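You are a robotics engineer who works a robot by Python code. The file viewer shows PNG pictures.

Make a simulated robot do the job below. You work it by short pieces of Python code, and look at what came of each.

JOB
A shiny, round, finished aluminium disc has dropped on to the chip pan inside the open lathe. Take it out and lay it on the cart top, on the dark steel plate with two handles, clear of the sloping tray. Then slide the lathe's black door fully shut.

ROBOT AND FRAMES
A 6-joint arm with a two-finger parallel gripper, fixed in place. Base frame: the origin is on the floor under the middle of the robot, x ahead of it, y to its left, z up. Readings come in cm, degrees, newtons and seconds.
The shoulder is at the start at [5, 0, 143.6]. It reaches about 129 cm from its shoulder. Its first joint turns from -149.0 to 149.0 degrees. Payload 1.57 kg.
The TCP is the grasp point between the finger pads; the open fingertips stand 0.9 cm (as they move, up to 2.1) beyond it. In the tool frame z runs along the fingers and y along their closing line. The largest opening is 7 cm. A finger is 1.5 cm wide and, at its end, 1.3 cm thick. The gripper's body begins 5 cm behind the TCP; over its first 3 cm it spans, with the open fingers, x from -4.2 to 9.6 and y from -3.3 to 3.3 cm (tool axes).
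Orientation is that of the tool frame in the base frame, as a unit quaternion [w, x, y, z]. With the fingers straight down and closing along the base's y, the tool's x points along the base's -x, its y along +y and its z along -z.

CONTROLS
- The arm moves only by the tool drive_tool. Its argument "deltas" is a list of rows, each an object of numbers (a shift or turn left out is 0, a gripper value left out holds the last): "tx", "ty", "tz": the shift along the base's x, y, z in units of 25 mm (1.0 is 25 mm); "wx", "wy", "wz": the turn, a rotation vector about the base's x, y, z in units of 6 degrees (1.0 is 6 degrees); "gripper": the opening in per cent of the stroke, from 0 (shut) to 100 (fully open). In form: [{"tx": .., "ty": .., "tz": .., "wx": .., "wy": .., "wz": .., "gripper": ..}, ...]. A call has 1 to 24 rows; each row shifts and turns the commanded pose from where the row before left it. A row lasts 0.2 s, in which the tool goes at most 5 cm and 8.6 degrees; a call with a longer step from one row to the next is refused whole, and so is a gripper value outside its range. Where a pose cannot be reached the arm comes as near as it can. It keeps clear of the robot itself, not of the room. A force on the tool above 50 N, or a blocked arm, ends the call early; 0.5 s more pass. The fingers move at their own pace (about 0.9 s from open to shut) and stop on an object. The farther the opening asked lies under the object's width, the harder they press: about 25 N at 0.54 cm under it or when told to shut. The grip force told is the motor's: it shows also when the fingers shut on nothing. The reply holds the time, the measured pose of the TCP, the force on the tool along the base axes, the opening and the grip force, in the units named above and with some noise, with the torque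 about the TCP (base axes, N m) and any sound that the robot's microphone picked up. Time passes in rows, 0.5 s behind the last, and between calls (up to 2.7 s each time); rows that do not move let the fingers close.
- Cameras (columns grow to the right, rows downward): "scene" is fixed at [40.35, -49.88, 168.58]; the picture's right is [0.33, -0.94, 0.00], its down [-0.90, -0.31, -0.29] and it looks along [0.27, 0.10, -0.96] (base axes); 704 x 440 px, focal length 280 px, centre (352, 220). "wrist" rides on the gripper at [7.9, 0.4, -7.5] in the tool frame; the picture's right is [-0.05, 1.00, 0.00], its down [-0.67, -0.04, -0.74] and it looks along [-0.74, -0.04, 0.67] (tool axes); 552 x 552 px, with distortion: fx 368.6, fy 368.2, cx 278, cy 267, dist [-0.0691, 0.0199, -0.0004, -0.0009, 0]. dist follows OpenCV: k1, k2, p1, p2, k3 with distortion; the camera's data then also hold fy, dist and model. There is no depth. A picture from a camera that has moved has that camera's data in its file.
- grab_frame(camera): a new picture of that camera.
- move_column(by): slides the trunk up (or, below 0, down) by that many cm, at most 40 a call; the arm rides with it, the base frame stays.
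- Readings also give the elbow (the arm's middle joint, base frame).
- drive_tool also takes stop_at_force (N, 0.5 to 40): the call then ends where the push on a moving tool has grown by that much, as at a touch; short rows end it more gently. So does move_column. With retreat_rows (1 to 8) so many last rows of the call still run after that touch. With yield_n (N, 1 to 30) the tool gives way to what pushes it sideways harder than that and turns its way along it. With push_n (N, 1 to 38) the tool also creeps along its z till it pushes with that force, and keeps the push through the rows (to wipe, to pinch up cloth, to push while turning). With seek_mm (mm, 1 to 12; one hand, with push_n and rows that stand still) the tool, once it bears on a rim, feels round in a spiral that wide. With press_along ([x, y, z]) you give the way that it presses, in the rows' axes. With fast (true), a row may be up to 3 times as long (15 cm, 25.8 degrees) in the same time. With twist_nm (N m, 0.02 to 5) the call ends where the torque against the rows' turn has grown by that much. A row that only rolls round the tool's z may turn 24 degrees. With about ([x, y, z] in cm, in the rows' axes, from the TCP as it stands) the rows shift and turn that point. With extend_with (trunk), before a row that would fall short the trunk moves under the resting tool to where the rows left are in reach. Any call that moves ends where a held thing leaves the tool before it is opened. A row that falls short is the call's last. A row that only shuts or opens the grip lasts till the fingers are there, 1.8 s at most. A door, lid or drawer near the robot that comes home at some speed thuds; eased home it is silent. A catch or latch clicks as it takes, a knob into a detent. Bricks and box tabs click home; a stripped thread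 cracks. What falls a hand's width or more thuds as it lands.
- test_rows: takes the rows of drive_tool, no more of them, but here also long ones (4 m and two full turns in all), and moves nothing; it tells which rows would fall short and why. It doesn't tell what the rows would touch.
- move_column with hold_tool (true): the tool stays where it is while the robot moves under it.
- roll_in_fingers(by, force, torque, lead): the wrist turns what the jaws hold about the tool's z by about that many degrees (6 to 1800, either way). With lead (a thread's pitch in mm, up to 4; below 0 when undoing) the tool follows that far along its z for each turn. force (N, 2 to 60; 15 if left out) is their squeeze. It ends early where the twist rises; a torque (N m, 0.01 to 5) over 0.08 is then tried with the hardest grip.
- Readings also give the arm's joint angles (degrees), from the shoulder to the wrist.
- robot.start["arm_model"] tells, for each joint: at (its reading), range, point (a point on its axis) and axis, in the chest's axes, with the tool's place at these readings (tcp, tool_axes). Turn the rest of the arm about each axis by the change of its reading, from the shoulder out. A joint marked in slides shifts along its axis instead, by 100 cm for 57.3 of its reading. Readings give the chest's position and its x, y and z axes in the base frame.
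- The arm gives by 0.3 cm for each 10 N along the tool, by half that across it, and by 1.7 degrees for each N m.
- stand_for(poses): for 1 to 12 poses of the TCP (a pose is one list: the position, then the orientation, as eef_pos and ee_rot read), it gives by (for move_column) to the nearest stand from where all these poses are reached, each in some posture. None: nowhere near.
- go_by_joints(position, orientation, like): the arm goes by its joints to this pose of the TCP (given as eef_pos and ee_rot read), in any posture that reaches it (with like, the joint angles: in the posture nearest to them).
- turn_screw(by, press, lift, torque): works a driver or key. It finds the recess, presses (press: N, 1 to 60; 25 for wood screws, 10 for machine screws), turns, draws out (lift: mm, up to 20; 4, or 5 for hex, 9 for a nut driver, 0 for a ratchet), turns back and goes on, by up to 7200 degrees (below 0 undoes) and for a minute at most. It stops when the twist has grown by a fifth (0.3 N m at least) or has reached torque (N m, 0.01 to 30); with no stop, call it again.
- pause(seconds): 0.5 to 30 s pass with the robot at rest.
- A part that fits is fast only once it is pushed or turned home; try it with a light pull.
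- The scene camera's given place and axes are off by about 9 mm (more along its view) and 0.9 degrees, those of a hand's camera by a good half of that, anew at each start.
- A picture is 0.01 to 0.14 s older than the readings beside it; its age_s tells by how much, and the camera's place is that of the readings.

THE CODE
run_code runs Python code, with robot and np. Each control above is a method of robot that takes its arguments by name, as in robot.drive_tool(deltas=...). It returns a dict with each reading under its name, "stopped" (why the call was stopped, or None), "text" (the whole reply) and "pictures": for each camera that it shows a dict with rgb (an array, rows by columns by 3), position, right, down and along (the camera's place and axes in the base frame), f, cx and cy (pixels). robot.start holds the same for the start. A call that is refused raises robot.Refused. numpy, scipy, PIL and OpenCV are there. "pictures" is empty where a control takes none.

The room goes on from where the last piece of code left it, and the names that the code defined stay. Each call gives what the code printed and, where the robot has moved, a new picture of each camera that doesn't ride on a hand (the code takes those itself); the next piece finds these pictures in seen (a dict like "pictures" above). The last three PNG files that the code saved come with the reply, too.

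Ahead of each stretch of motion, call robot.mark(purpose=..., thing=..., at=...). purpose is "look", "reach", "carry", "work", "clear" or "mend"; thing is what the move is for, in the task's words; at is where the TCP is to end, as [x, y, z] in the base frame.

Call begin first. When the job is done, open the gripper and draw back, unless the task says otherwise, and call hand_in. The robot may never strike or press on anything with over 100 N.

Request:
begin()

```text
The code runs in /workdir/runs/start0.
time_s: 0.0
eef_pos: [36.97, -53.65, 124.94]
ee_rot: [0.0, -0.001, 1.0, 0.0]
wrist_force: [0.3, -0.1, 0.0]
wrist_torque: [-0.01, 0.01, -0.02]
finger_gap: 6.95
gripper_force: 0.0
joint angles: [59.3, 0.0, 4.2, 4.2, 0.0, -90.0, -59.3]
elbow: [31.52, -45.09, 143.5]
trunk travel left (down, up): [-93.1, 3.9]
chest position: [-0.04, 0.05, 143.5]
chest axes: [[1.0, 0.0, 0.0], [0.0, 1.0, 0.0], [0.0, 0.0, 1.0]]
at 0 s; pictures: scene
```

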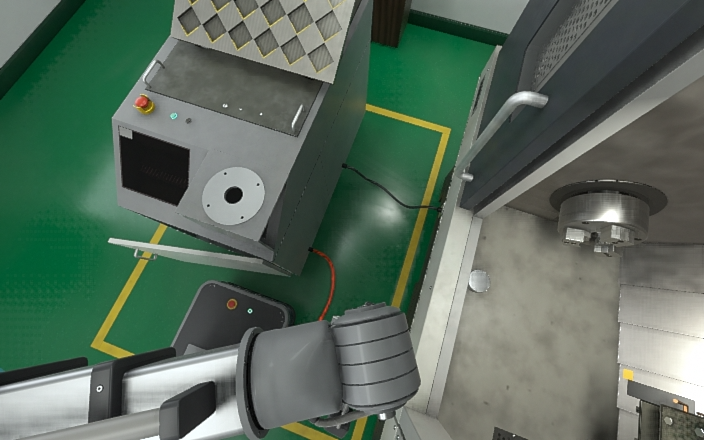

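```python
from PIL import Image
s=robot.start
for k,v in s.items():
    if k not in('pictures',): print(k, v)
print({k:{kk:(vv if kk!='rgb' else vv.shape) for kk,vv in v.items()} for k,v in s['pictures'].items()})
sc=robot.grab_frame(camera='scene')
wr=robot.grab_frame(camera='wrist')
print(wr['text'])
print({k:{kk:(vv if kk!='rgb' else vv.shape) for kk,vv in v.items()} for k,v in wr['pictures'].items()})
Image.fromarray(sc['pictures']['scene']['rgb']).resize((1760,1100),Image.LANCZOS).save('scene0.png')
Image.fromarray(wr['pictures']['wrist']['rgb']).resize((1104,1104),Image.LANCZOS).save('wrist0.png')
```

```text
stopped None
text time_s: 0.0
eef_pos: [36.97, -53.65, 124.94]
ee_rot: [0.0, -0.001, 1.0, 0.0]
wrist_force: [0.3, -0.1, 0.0]
wrist_torque: [-0.01, 0.01, -0.02]
finger_gap: 6.95
gripper_force: 0.0
joint angles: [59.3, 0.0, 4.2, 4.2, 0.0, -90.0, -59.3]
elbow: [31.52, -45.09, 143.5]
trunk travel left (down, up): [-93.1, 3.9]
chest position: [-0.04, 0.05, 143.5]
chest axes: [[1.0, 0.0, 0.0], [0.0, 1.0, 0.0], [0.0, 0.0, 1.0]]
time_s 0.0
eef_pos [36.97, -53.65, 124.94]
ee_rot [0.0, -0.001, 1.0, 0.0]
wrist_force [0.3, -0.1, 0.0]
wrist_torque [-0.01, 0.01, -0.02]
finger_gap 6.95
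gripper_force 0.0
joint angles [59.3, 0.0, 4.2, 4.2, 0.0, -90.0, -59.3]
elbow [31.52, -45.09, 143.5]
trunk travel left (down, up) [-93.1, 3.9]
chest position [-0.04, 0.05, 143.5]
chest axes [[1.0, 0.0, 0.0], [0.0, 1.0, 0.0], [0.0, 0.0, 1.0]]
arm_model {'at': [59.29, 0.0, 4.15, 4.15, 0.0, -90.0, -59.29], 'range': [[-147.0, 147.0], [0.0, 0.0], [0.0, 18.0], [0.0, 18.0], [-164.0, 164.0], [-115.0, 115.0], [-172.0, 172.0]], 'point': [[5.0, 0.0, -10.98], [5.0, 0.0, 0.02], [27.08, -37.18, 0.02], [31.8, -45.13, 0.02], [31.8, -45.13, 0.02], [36.91, -53.72, 0.02], [36.91, -53.72, -6.48]], 'axis': [[0.0, 0.0, -1.0], [0.0, 0.0, 0.0], [0.5107, -0.8598, 0.0], [0.5107, -0.8598, 0.0], [0.5107, -0.8598, 0.0], [-0.8598, -0.5107, 0.0001], [0.0, -0.0001, -1.0]], 'slides': [False, False, True, True, False, False, False], 'tcp': [36.91, -53.73, -18.59], 'tool_axes': [[-1.0, 0.0001, 0.0], [0.0, 1.0, -0.0001], [0.0, -0.0001, -1.0]]}
{'scene': {'position': array([ 40.35, -49.88, 168.58]), 'right': array([ 0.328 , -0.9447,  0.    ]), 'down': array([-0.9042, -0.3139, -0.2896]), 'along': array([ 0.2736,  0.095 , -0.9571]), 'f': 279.5, 'cx': 352.0, 'cy': 220.0, 'age_s': 0.107, 'rgb': (440, 704, 3)}, 'wrist': {'position': array([ 28.93, -53.27, 132.46]), 'right': array([5.200e-02, 9.987e-01, 6.000e-04]), 'down': array([ 0.6661, -0.0351,  0.7451]), 'along': array([ 0.7441, -0.0384, -0.6669]), 'f': 368.6, 'cx': 278.0, 'cy': 267.0, 'fy': 368.2, 'dist': array([-0.0691,  0.0199, -0.0004, -0.0009,  0.    ]), 'model': 'radial', 'age_s': 0.109, 'rgb': (552, 552, 3)}}
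taken
{'wrist': {'position': array([ 28.93, -53.27, 132.46]), 'right': array([5.200e-02, 9.987e-01, 6.000e-04]), 'down': array([ 0.6661, -0.0351,  0.7451]), 'along': array([ 0.7441, -0.0384, -0.6669]), 'f': 368.6, 'cx': 278.0, 'cy': 267.0, 'fy': 368.2, 'dist': array([-0.0691,  0.0199, -0.0004, -0.0009,  0.    ]), 'model': 'radial', 'age_s': 0.109, 'rgb': (552, 552, 3)}}
at 0 s; pictures: scene0.png, wrist0.png
```

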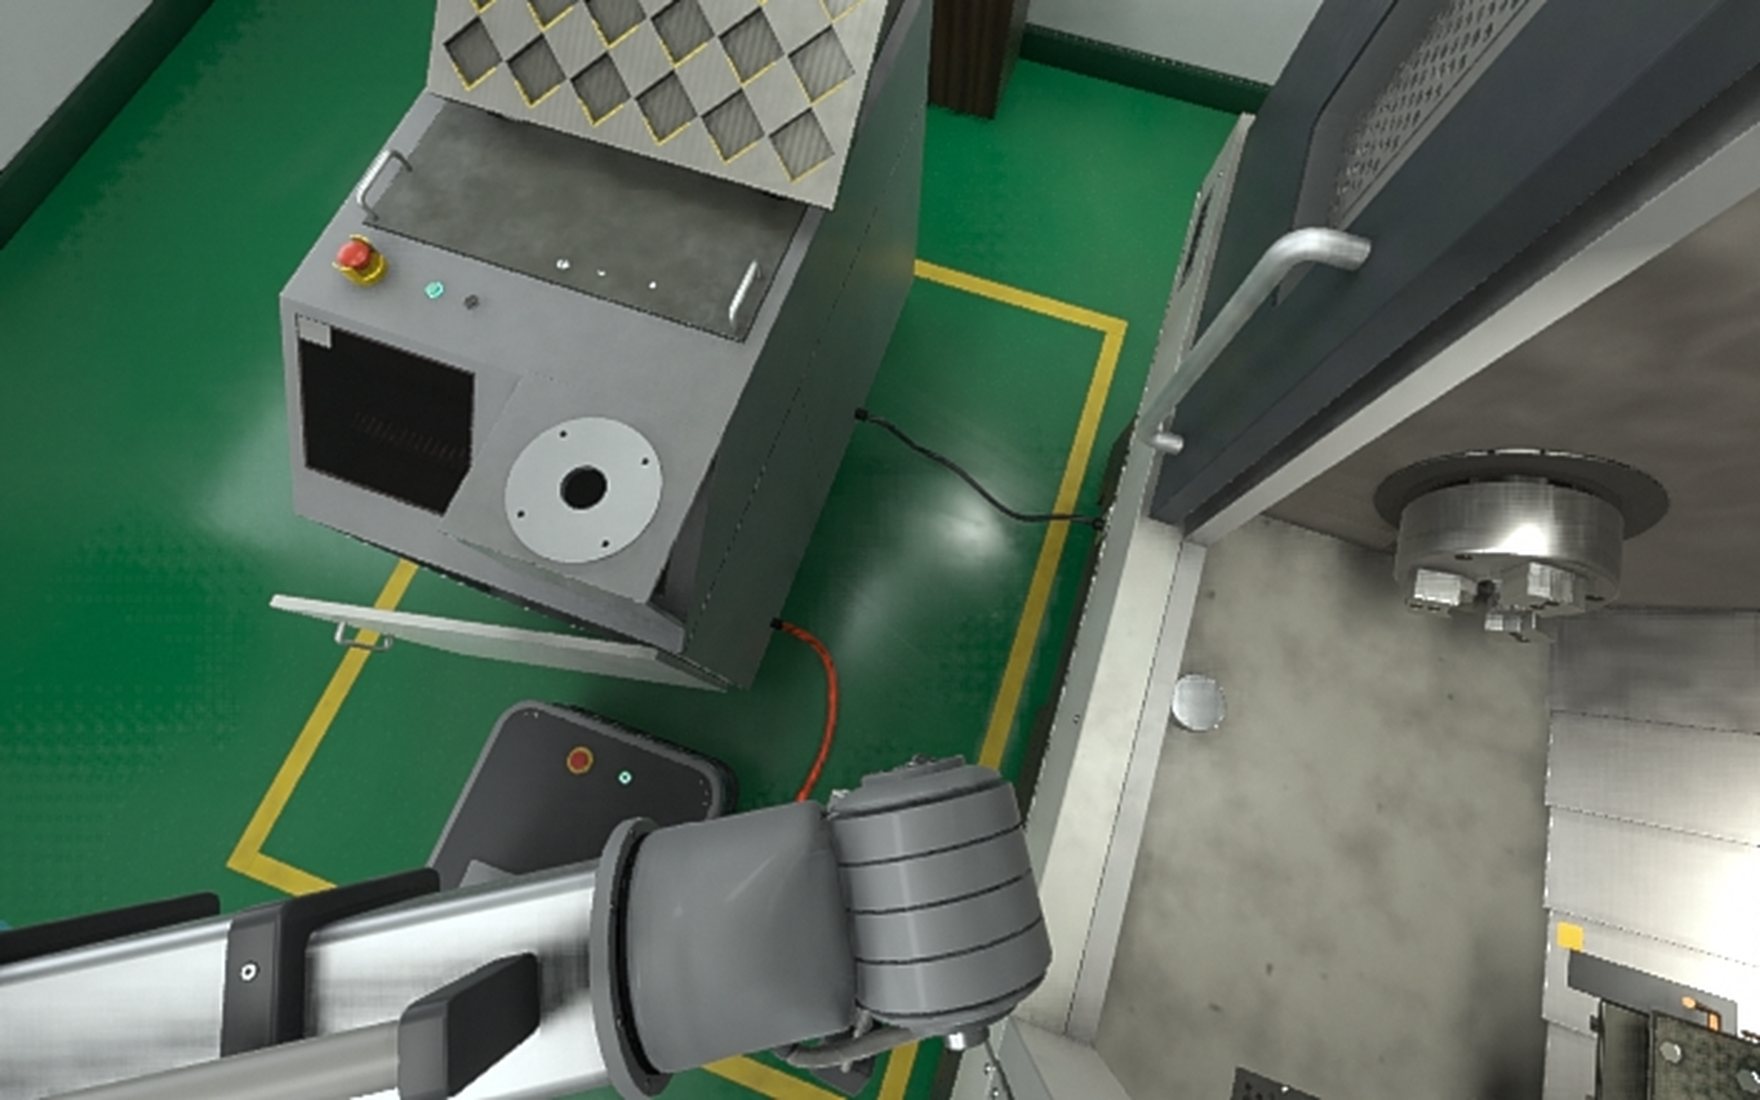

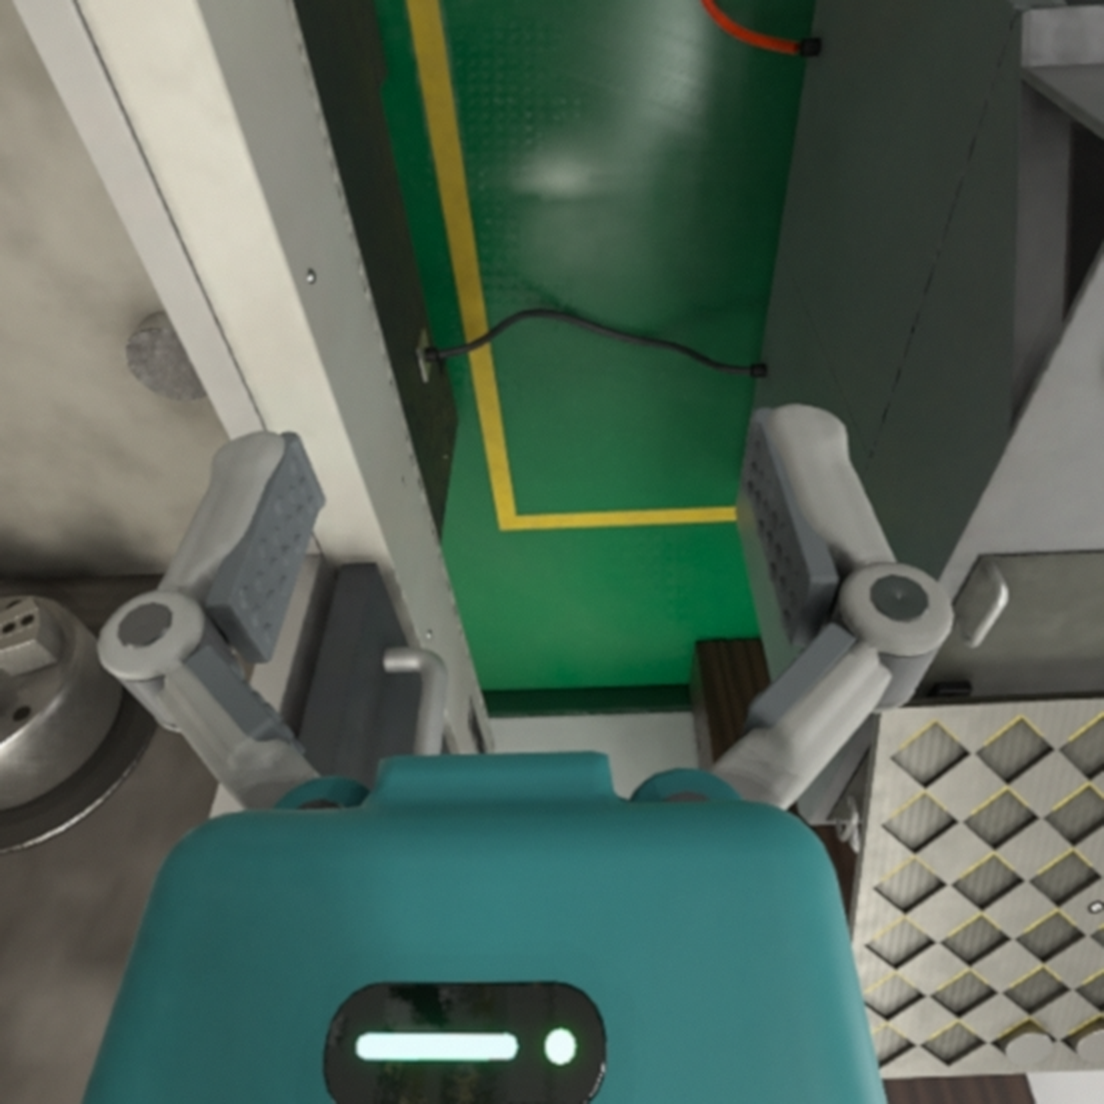

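```python
import cv2
from scipy.spatial.transform import Rotation as Rot
S0=sc['pictures']['scene']; W0=wr['pictures']['wrist']
def ray(P,u,v):
    if 'dist' in P and P['dist'] is not None:
        K=np.array([[P['f'],0,P['cx']],[0,P.get('fy',P['f']),P['cy']],[0,0,1]])
        x,y=cv2.undistortPoints(np.array([[[u,v]]],float),K,np.array(P['dist'],float))[0,0]
    else:
        x,y=(u-P['cx'])/P['f'],(v-P['cy'])/P['f']
    d=x*np.array(P['right'])+y*np.array(P['down'])+np.array(P['along'])
    return np.array(P['position'],float),d/np.linalg.norm(d)
def proj(P,X):
    X=np.atleast_2d(np.array(X,float))-P['position']
    c=np.stack([X@P['right'],X@P['down'],X@P['along']],1)
    K=np.array([[P['f'],0,P['cx']],[0,P.get('fy',P['f']),P['cy']],[0,0,1]])
    d=np.array(P['dist'],float) if 'dist' in P else np.zeros(5)
    return cv2.projectPoints(c,np.zeros(3),np.zeros(3),K,d)[0][:,0]
def onz(P,u,v,z):
    o,d=ray(P,u,v); return o+d*(z-o[2])/d[2]
def tri(*obs):
    A=np.zeros((3,3));b=np.zeros(3);R=[]
    for P,u,v in obs:
        o,d=ray(P,u,v);M=np.eye(3)-np.outer(d,d);A+=M;b+=M@o;R.append((o,M))
    X=np.linalg.solve(A,b)
    return X.round(2),[round(float(np.linalg.norm(M@(X-o))),2) for o,M in R]
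from PIL import ImageDraw
def crop(P,x0,y0,x1,y1,k,name,grid=20,gam=1.0,pts=None):
    im=P['rgb'][y0:y1,x0:x1].astype(float)/255
    im=(im**gam*255).astype(np.uint8)
    I=Image.fromarray(im).resize(((x1-x0)*k,(y1-y0)*k),Image.BICUBIC)
    D=ImageDraw.Draw(I)
    if grid:
        for x in range((x0//grid+1)*grid,x1,grid):
            D.line([((x-x0+.5)*k,0),((x-x0+.5)*k,8)],fill=(255,255,0)); D.text(((x-x0+.5)*k+2,8),str(x),fill=(255,255,0))
        for y in range((y0//grid+1)*grid,y1,grid):
            D.line([(0,(y-y0+.5)*k),(8,(y-y0+.5)*k)],fill=(255,255,0)); D.text((10,(y-y0+.5)*k-5),str(y),fill=(255,255,0))
        for x in range((x0//grid+1)*grid,x1,grid):
            for y in range((y0//grid+1)*grid,y1,grid):
                cx,cy=(x-x0+.5)*k,(y-y0+.5)*k
                D.ellipse([cx-1,cy-1,cx+1,cy+1],fill=(255,0,255))
    if pts is not None:
        for u,v in pts:
            cx,cy=(u-x0+.5)*k,(v-y0+.5)*k
            D.ellipse([cx-2,cy-2,cx+2,cy+2],fill=(255,0,0))
    I.save(name)
crop(S0,400,150,560,320,7,'a.png')
crop(W0,40,110,260,380,5,'b.png')
crop(S0,120,20,360,160,6,'c.png')
```

```text
at 0 s; pictures: a.png, b.png, c.png
```

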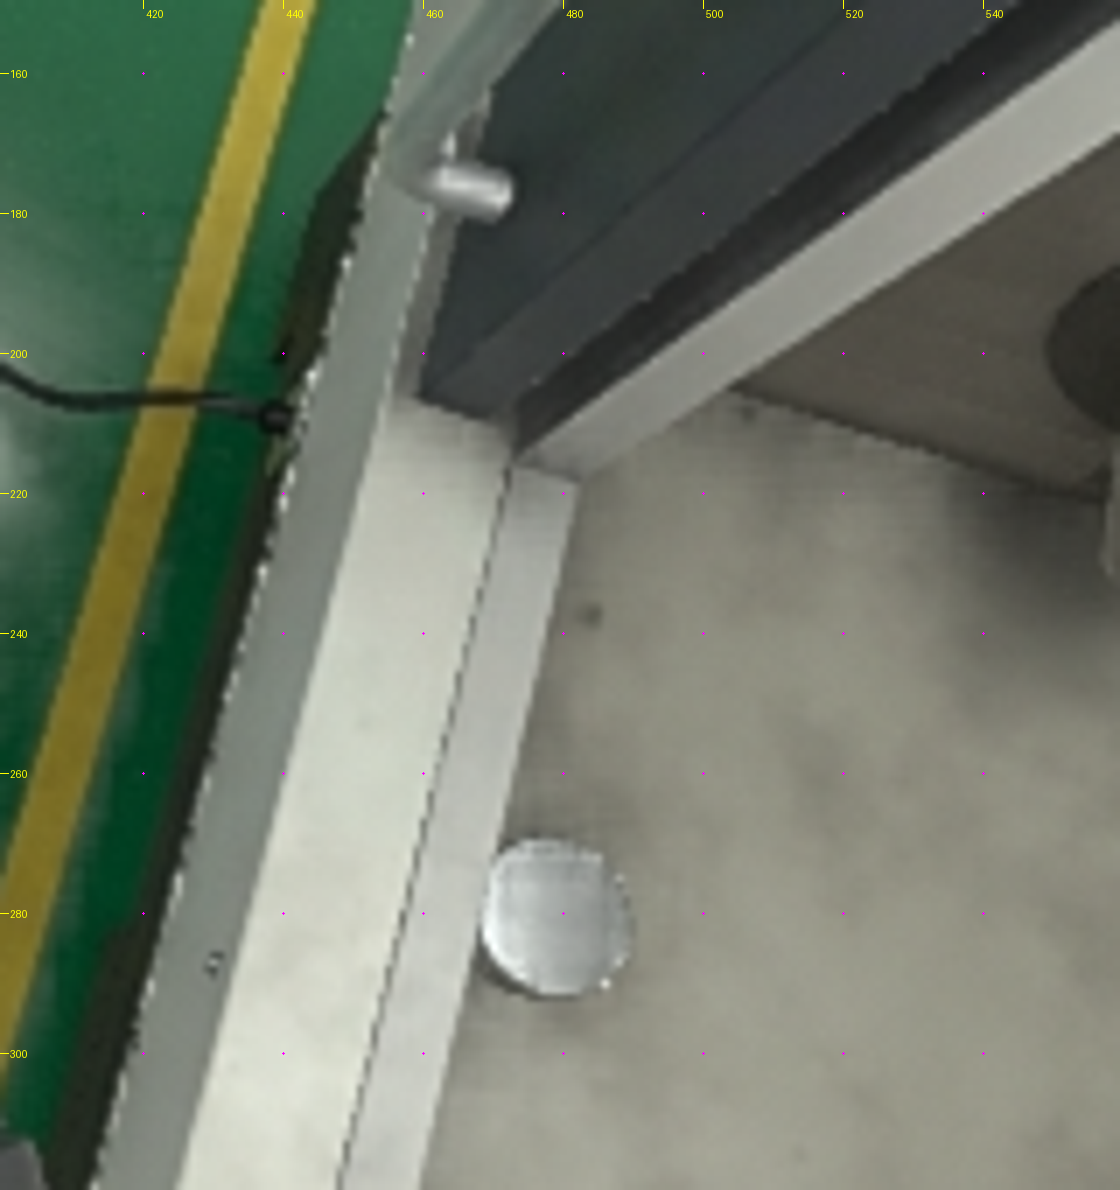

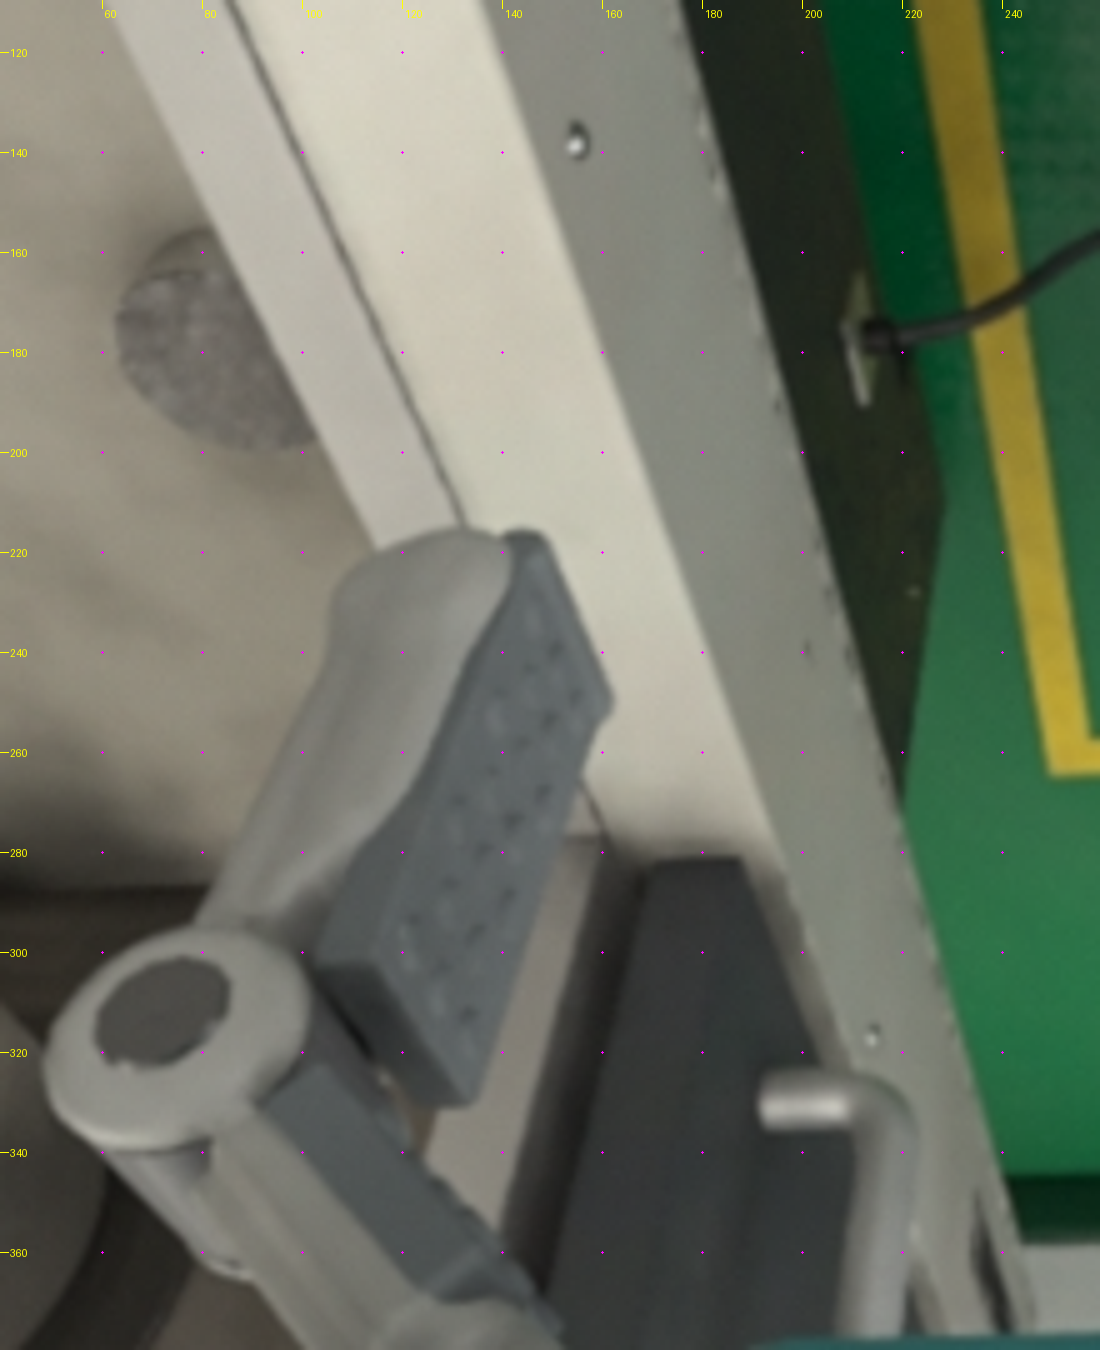

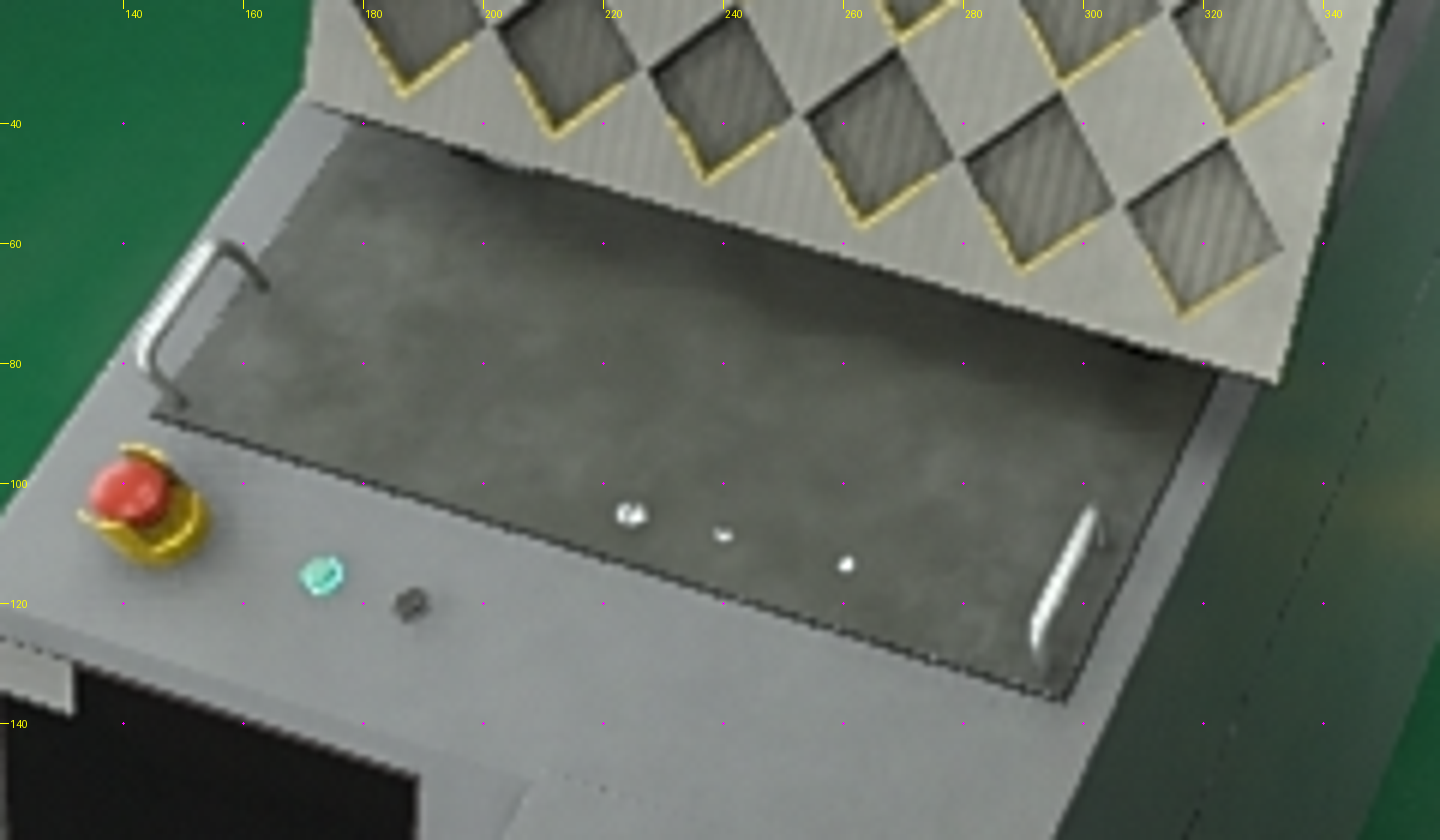

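```python
F={
'disc':((479.3,280.6),(86,181.5)),
'screw':((430,287),(154.8,137.8)),
'cableL':((438.6,209.3),(215.5,176.8)),
'door corner':((459.3,206.3),(187.5,281)),
'door corner2':((469,209.3),(169.5,281.5)),
'sill corner':((472.6,215.5),(160.5,277)),
'handle foot':((472,177),(192,329.8)),
'yellow':((450.8,129),(249.5,264.5)),
'cable cart':((344.3,165.5),(379.5,185)),
'red cart':((310.5,249.3),(405,23)),
'plate corner':((297,136.5),(489,277)),
'tray corner':((332.5,83.3),(440,354)),
}
for k,(a,b) in F.items(): print(k,tri((S0,*a),(W0,*b)))
crop(W0,400,230,552,420,7,'a.png')
crop(S0,440,0,704,270,4,'b.png',gam=0.7)
crop(S0,360,280,704,440,4,'c.png',gam=0.8)
```

```text
disc (array([ 57.86, -81.73,  89.01]), [0.42, 0.42])
screw (array([ 51.49, -69.25,  89.84]), [0.69, 0.69])
cableL (array([105.05, -79.56,  19.15]), [0.35, 0.35])
door corner (array([ 75.94, -70.58,  92.82]), [0.43, 0.43])
door corner2 (array([ 75.88, -73.52,  92.88]), [0.56, 0.56])
sill corner (array([ 74.25, -74.66,  93.2 ]), [0.44, 0.44])
handle foot (array([ 83.15, -70.65,  97.91]), [0.46, 0.46])
yellow (array([ 1.7402e+02, -7.6320e+01, -7.0000e-02]), [0.29, 0.29])
cable cart (array([116.71, -17.99,  12.37]), [0.31, 0.31])
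red cart (array([ 61.73, -16.57,   6.17]), [0.03, 0.03])
plate corner (array([ 85.53, -14.43,  86.41]), [0.09, 0.09])
tray corner (array([104.97, -20.51,  92.52]), [0.04, 0.04])
at 0 s; pictures: a.png, b.png, c.png
```

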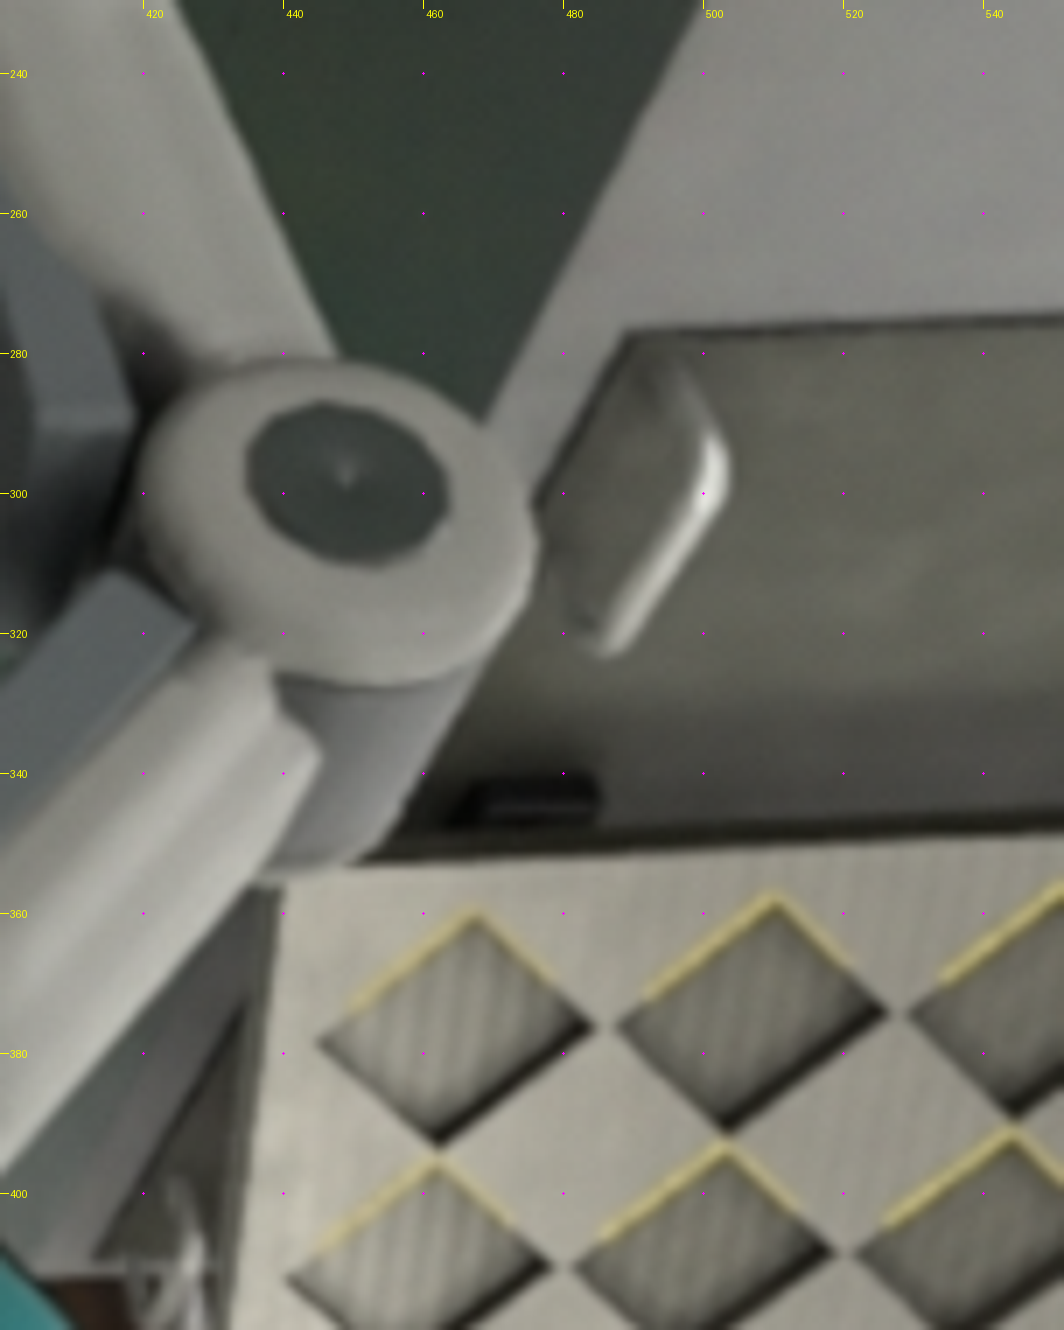

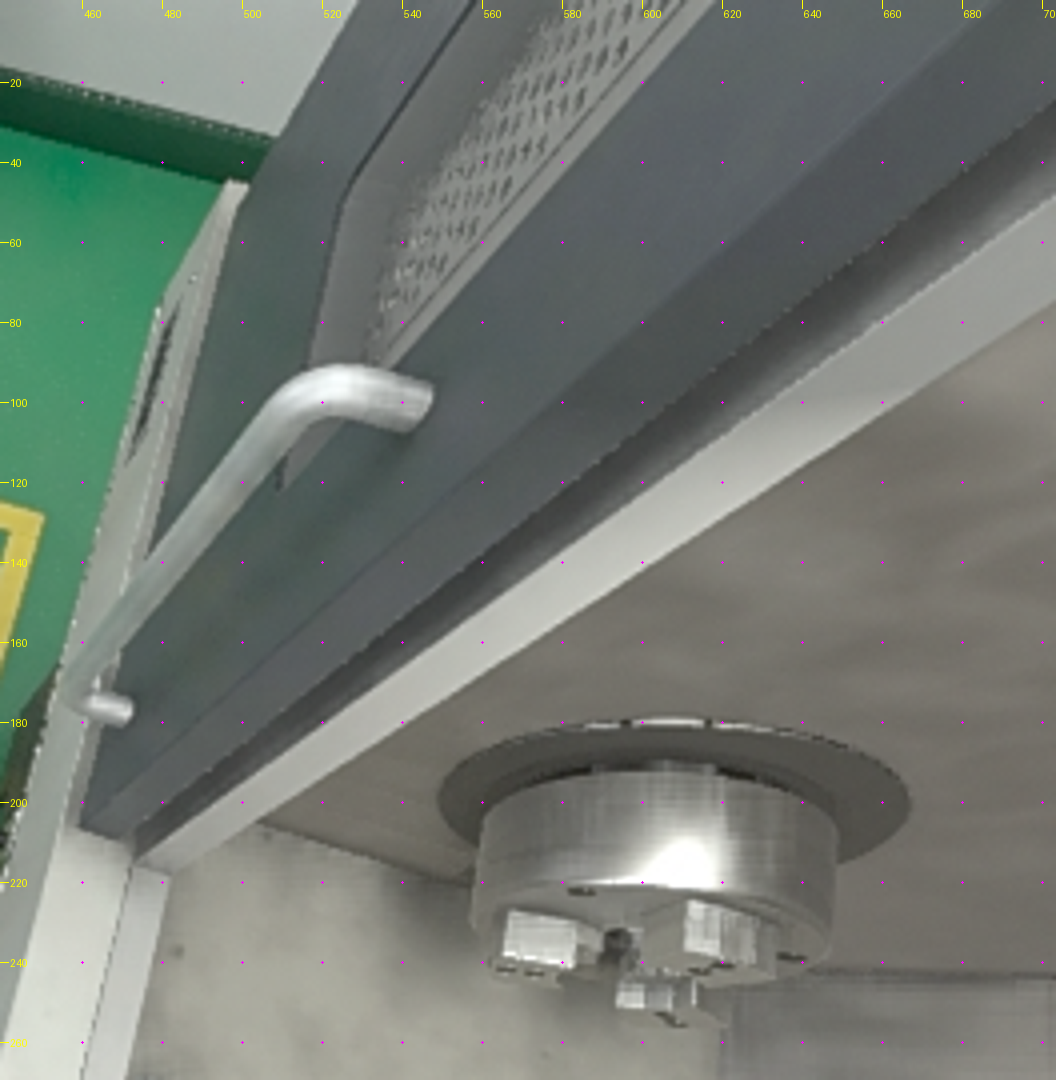

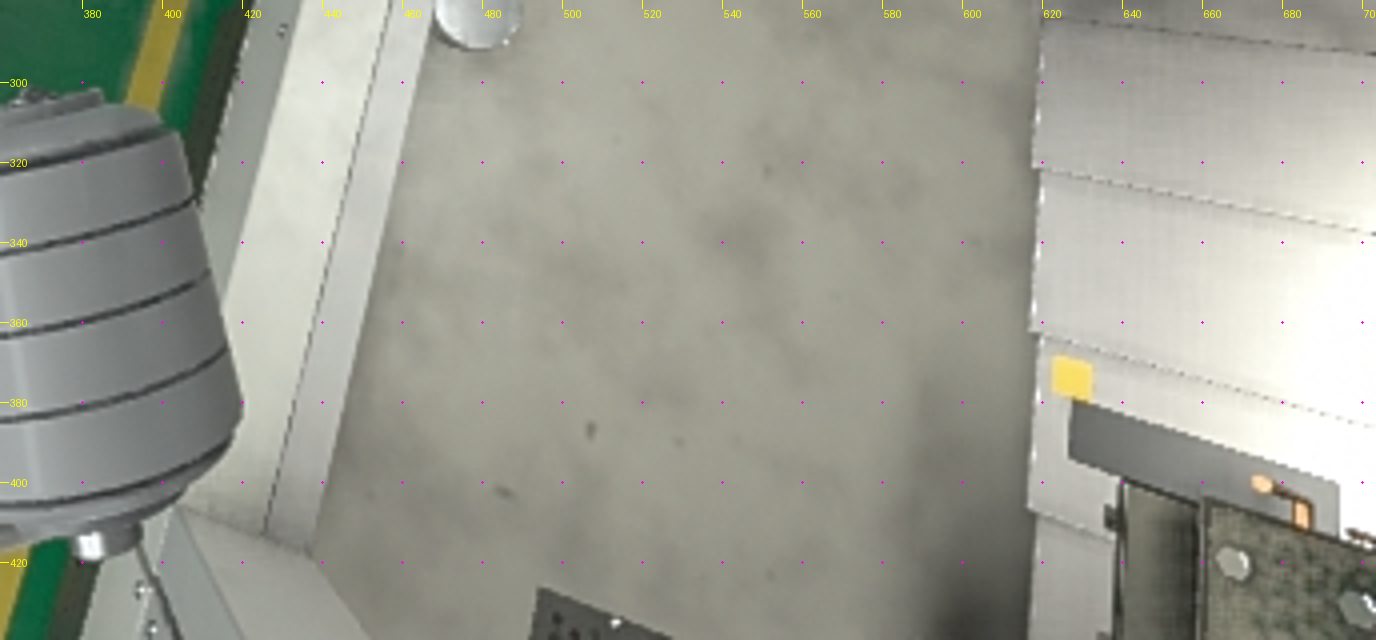

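```python
np.set_printoptions(precision=2,suppress=True)
for n,(u,v) in {'sill out a':(454.5,207),'sill out b':(425,319),'sill mid a':(472.6,215.5),'sill mid b':(448,319),'sill mid c':(425.5,412.5),'sill in a':(482.3,218.8),'sill in b':(459.5,319),'sill in c':(437,417.5),'jamb':(403.5,406)}.items():
    print(n,onz(S0,u,v,93))
for n,(u,v) in {'sill out a':(135,110),'sill out b':(195,281),'mid':(85.5,110),'mid b':(132.5,214),'in':(61,110),'in b':(114.5,219)}.items():
    print('W',n,onz(W0,u,v,93))
for n,(u,v) in {'pl a':(297,136.5),'pl b':(144.7,88.5),'pl c':(178,40),'pl d':(322.5,81.5),'s1':(224.7,105),'s2':(240,108.6),'s3':(260.5,113.5),'estop':(146,106)}.items():
    print(n,onz(S0,u,v,86.4))
print('tray',onz(S0,332.5,83.3,92.5),onz(S0,170,35,92.5))
# disc
print([onz(S0,u,v,89) for u,v in [(468.5,280),(490,281),(479,269.3),(479,291.8)]])
print([onz(W0,u,v,89) for u,v in [(62.5,175),(79,163.3),(92,199.8),(70,190)]])
# handle top foot: on plane y=-70.6
def ony(P,u,v,y):
    o,d=ray(P,u,v); return o+d*(y-o[1])/d[1]
def onx(P,u,v,x):
    o,d=ray(P,u,v); return o+d*(x-o[0])/d[0]
print('handle feet',ony(S0,546,101,-70.6),ony(S0,472,177,-70.6))
print('handle bar',[onx(S0,u,v,83.2) for u,v in [(500,115),(480,141),(464,162),(520,96.5)]],[onx(W0,u,v,83.2) for u,v in [(216.5,345),(214,372)]])
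print('door edge',[ony(S0,u,v,-70.6) for u,v in [(459.3,206.3),(540,135),(620,63),(690,0)]])
print('chuck',[onx(S0,u,v,72) for u,v in [(594,235)]])
print(robot.test_rows(deltas=[{'tx':8.4,'ty':-11.2},{'tz':-2},{'tz':-4},{'tz':-9}])['text'])
print(robot.stand_for(poses=[[58,-82,88,0,0,1,0]]))
```

```text
sill out a [ 75.27 -68.85  93.  ]
sill out b [ 43.13 -68.63  93.  ]
sill mid a [ 74.45 -74.29  93.  ]
sill mid b [ 45.06 -74.18  93.  ]
sill mid c [ 23.17 -74.03  93.  ]
sill in a [ 74.38 -77.09  93.  ]
sill in b [ 46.02 -76.95  93.  ]
sill in c [ 23.07 -76.82  93.  ]
jamb [ 22.75 -68.81  93.  ]
W sill out a [ 46.19 -69.92  93.  ]
W sill out b [ 75.75 -69.66  93.  ]
W mid [ 45.78 -75.46  93.  ]
W mid b [ 60.81 -75.24  93.  ]
W in [ 45.57 -78.23  93.  ]
W in b [ 61.55 -78.14  93.  ]
pl a [ 85.58 -14.51  86.4 ]
pl b [85.98 44.56 86.4 ]
pl c [109.85  44.53  86.4 ]
pl d [109.75 -14.5   86.4 ]
s1 [89.02 14.3  86.4 ]
s2 [89.42  8.57 86.4 ]
s3 [89.92  0.96 86.4 ]
estop [79.59 40.17 86.4 ]
tray [105.   -20.54  92.5 ] [105.8   41.36  92.5 ]
[array([ 57.23, -78.47,  89.  ]), array([ 58.93, -84.19,  89.  ]), array([ 61.12, -80.63,  89.  ]), array([ 55.04, -81.89,  89.  ])]
[array([ 56.41, -85.06,  89.  ]), array([ 54.73, -81.83,  89.  ]), array([ 60.96, -82.66,  89.  ]), array([ 59.  , -85.18,  89.  ])]
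handle feet [ 83.35 -70.6  128.13] [ 84.07 -70.6   96.5 ]
handle bar [array([ 83.2 , -65.52, 122.39]), array([ 83.2 , -65.58, 113.38]), array([ 83.2 , -65.67, 103.73]), array([ 83.2 , -66.33, 127.76])] [array([ 83.2 , -66.46, 101.01]), array([ 83.2 , -66.34, 105.93])]
door edge [array([ 76.8 , -70.6 ,  91.14]), array([ 76.17, -70.6 , 128.11]), array([ 76.14, -70.6 , 142.64]), array([ 76.13, -70.6 , 149.7 ])]
chuck [array([ 72.  , -95.88, 108.11])]
would fall short: row 2, 3, 4 (row 2: the arm can't take that pose from this posture; short by 5.1 cm and 0.0 degrees; no clear posture reaches the last pose from here; with extend_with the robot looks for a place from which the rows are in reach)
{'stopped': None, 'text': 'by: None', 'by': None, 'pictures': {}}
at 0 s; pictures: scene
```

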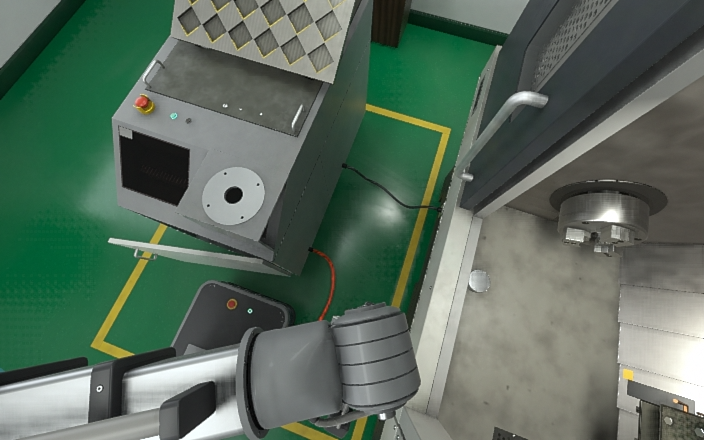

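```python
crop(W0,0,270,120,440,7,'a.png',gam=0.7)
crop(W0,440,0,552,240,5,'b.png',gam=0.7)
crop(S0,100,110,330,290,6,'c.png',gam=0.8)
for z in [86,87,88,89,90,91,92,100]:
    print(z,robot.stand_for(poses=[[58,-82,z,0,0.7071,-0.7071,0]])['by'],robot.stand_for(poses=[[58,-82,z,0,0.7071,0.7071,0]])['by'])
print(robot.test_rows(deltas=[{'tx':8.4,'ty':-11.2,'wz':15}])['text'])
```

```text
86 None None
87 None None
88 None None
89 None None
90 None None
91 None None
92 None None
100 None None
every row is in reach
at 0 s; pictures: scene, a.png, b.png, c.png
```

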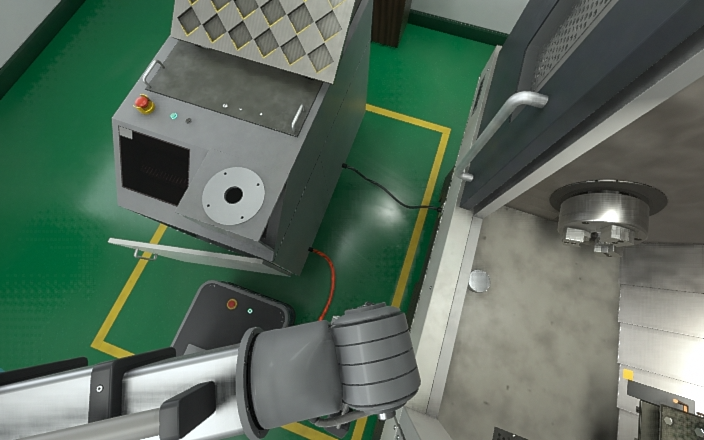

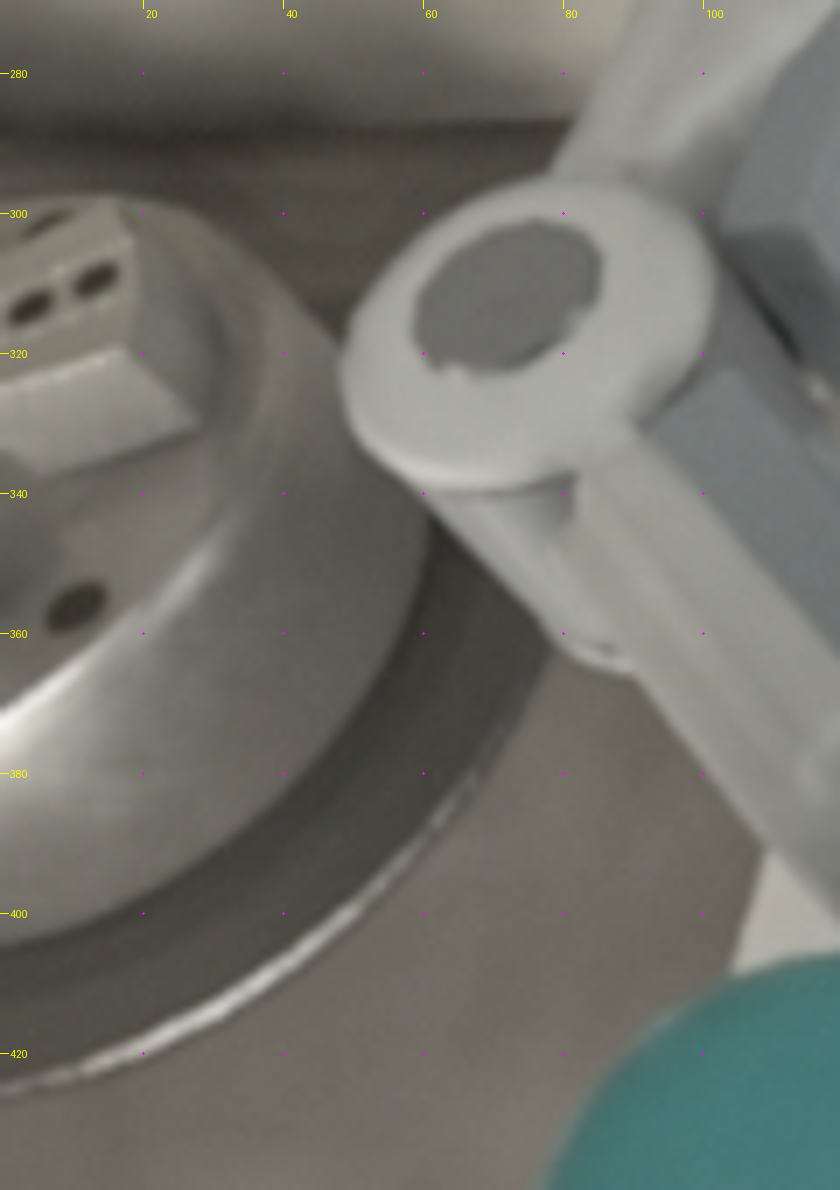

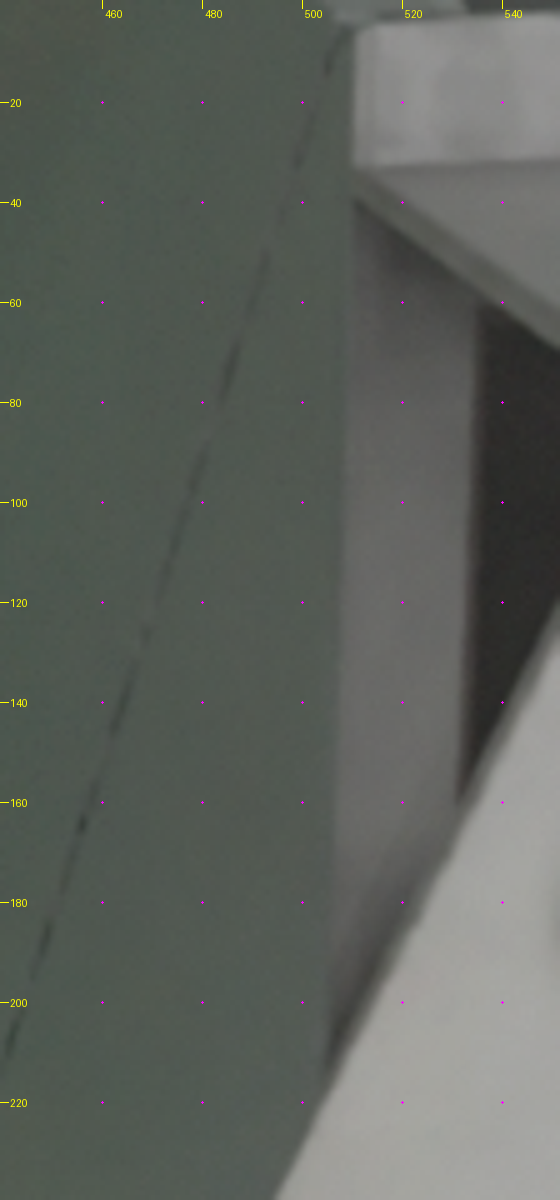

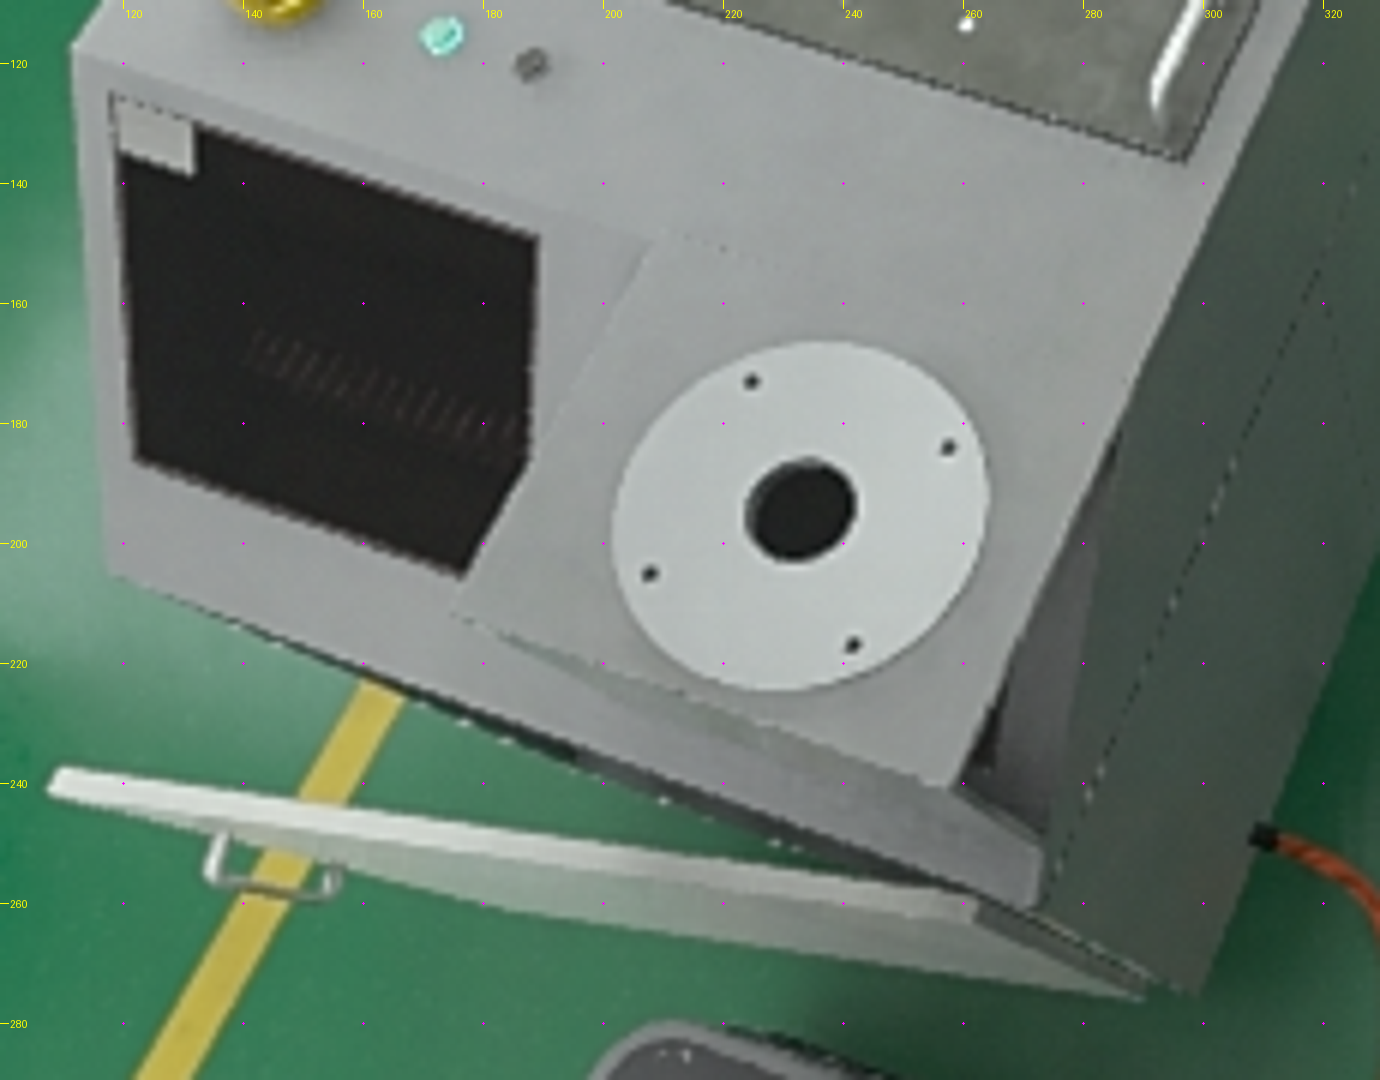

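```python
print('jaw',tri((S0,566,242),(W0,13.2,309.5)),tri((S0,573,242.8),(W0,4,313.3)),'face',tri((S0,585,222),(W0,10.5,356.3)))
robot.mark(purpose='reach',thing='aluminium disc',at=[58,-82,88.3])
r=robot.move_column(by=-23)
print(r['text'])
W1=robot.grab_frame(camera='wrist')['pictures']['wrist']
print(W1['position'],W1['age_s'])
crop(W1,0,0,552,552,2,'a.png',grid=50)
```

```text
jaw (array([ 71.32, -95.05, 101.3 ]), [0.36, 0.36]) (array([ 71.38, -96.27, 101.92]), [0.36, 0.36]) face (array([ 74.72, -94.62, 107.3 ]), [0.37, 0.37])
time_s: 2.9
eef_pos: [36.91, -53.7, 101.91]
ee_rot: [0.0, -0.001, 1.0, 0.0]
wrist_force: [1.4, 0.3, -0.6]
wrist_torque: [0.02, 0.03, 0.0]
finger_gap: 6.95
gripper_force: 0.0
joint angles: [59.3, 0.0, 4.2, 4.2, 0.0, -90.0, -59.3]
elbow: [31.71, -45.43, 120.46]
trunk travel left (down, up): [-70.1, 26.9]
chest position: [0.18, -0.06, 120.63]
chest axes: [[1.0, 0.0, -0.0001], [0.0, 1.0, 0.0001], [0.0001, -0.0001, 1.0]]
[ 28.85 -53.24 109.33] 0.087
at 3 s; pictures: scene, a.png
```

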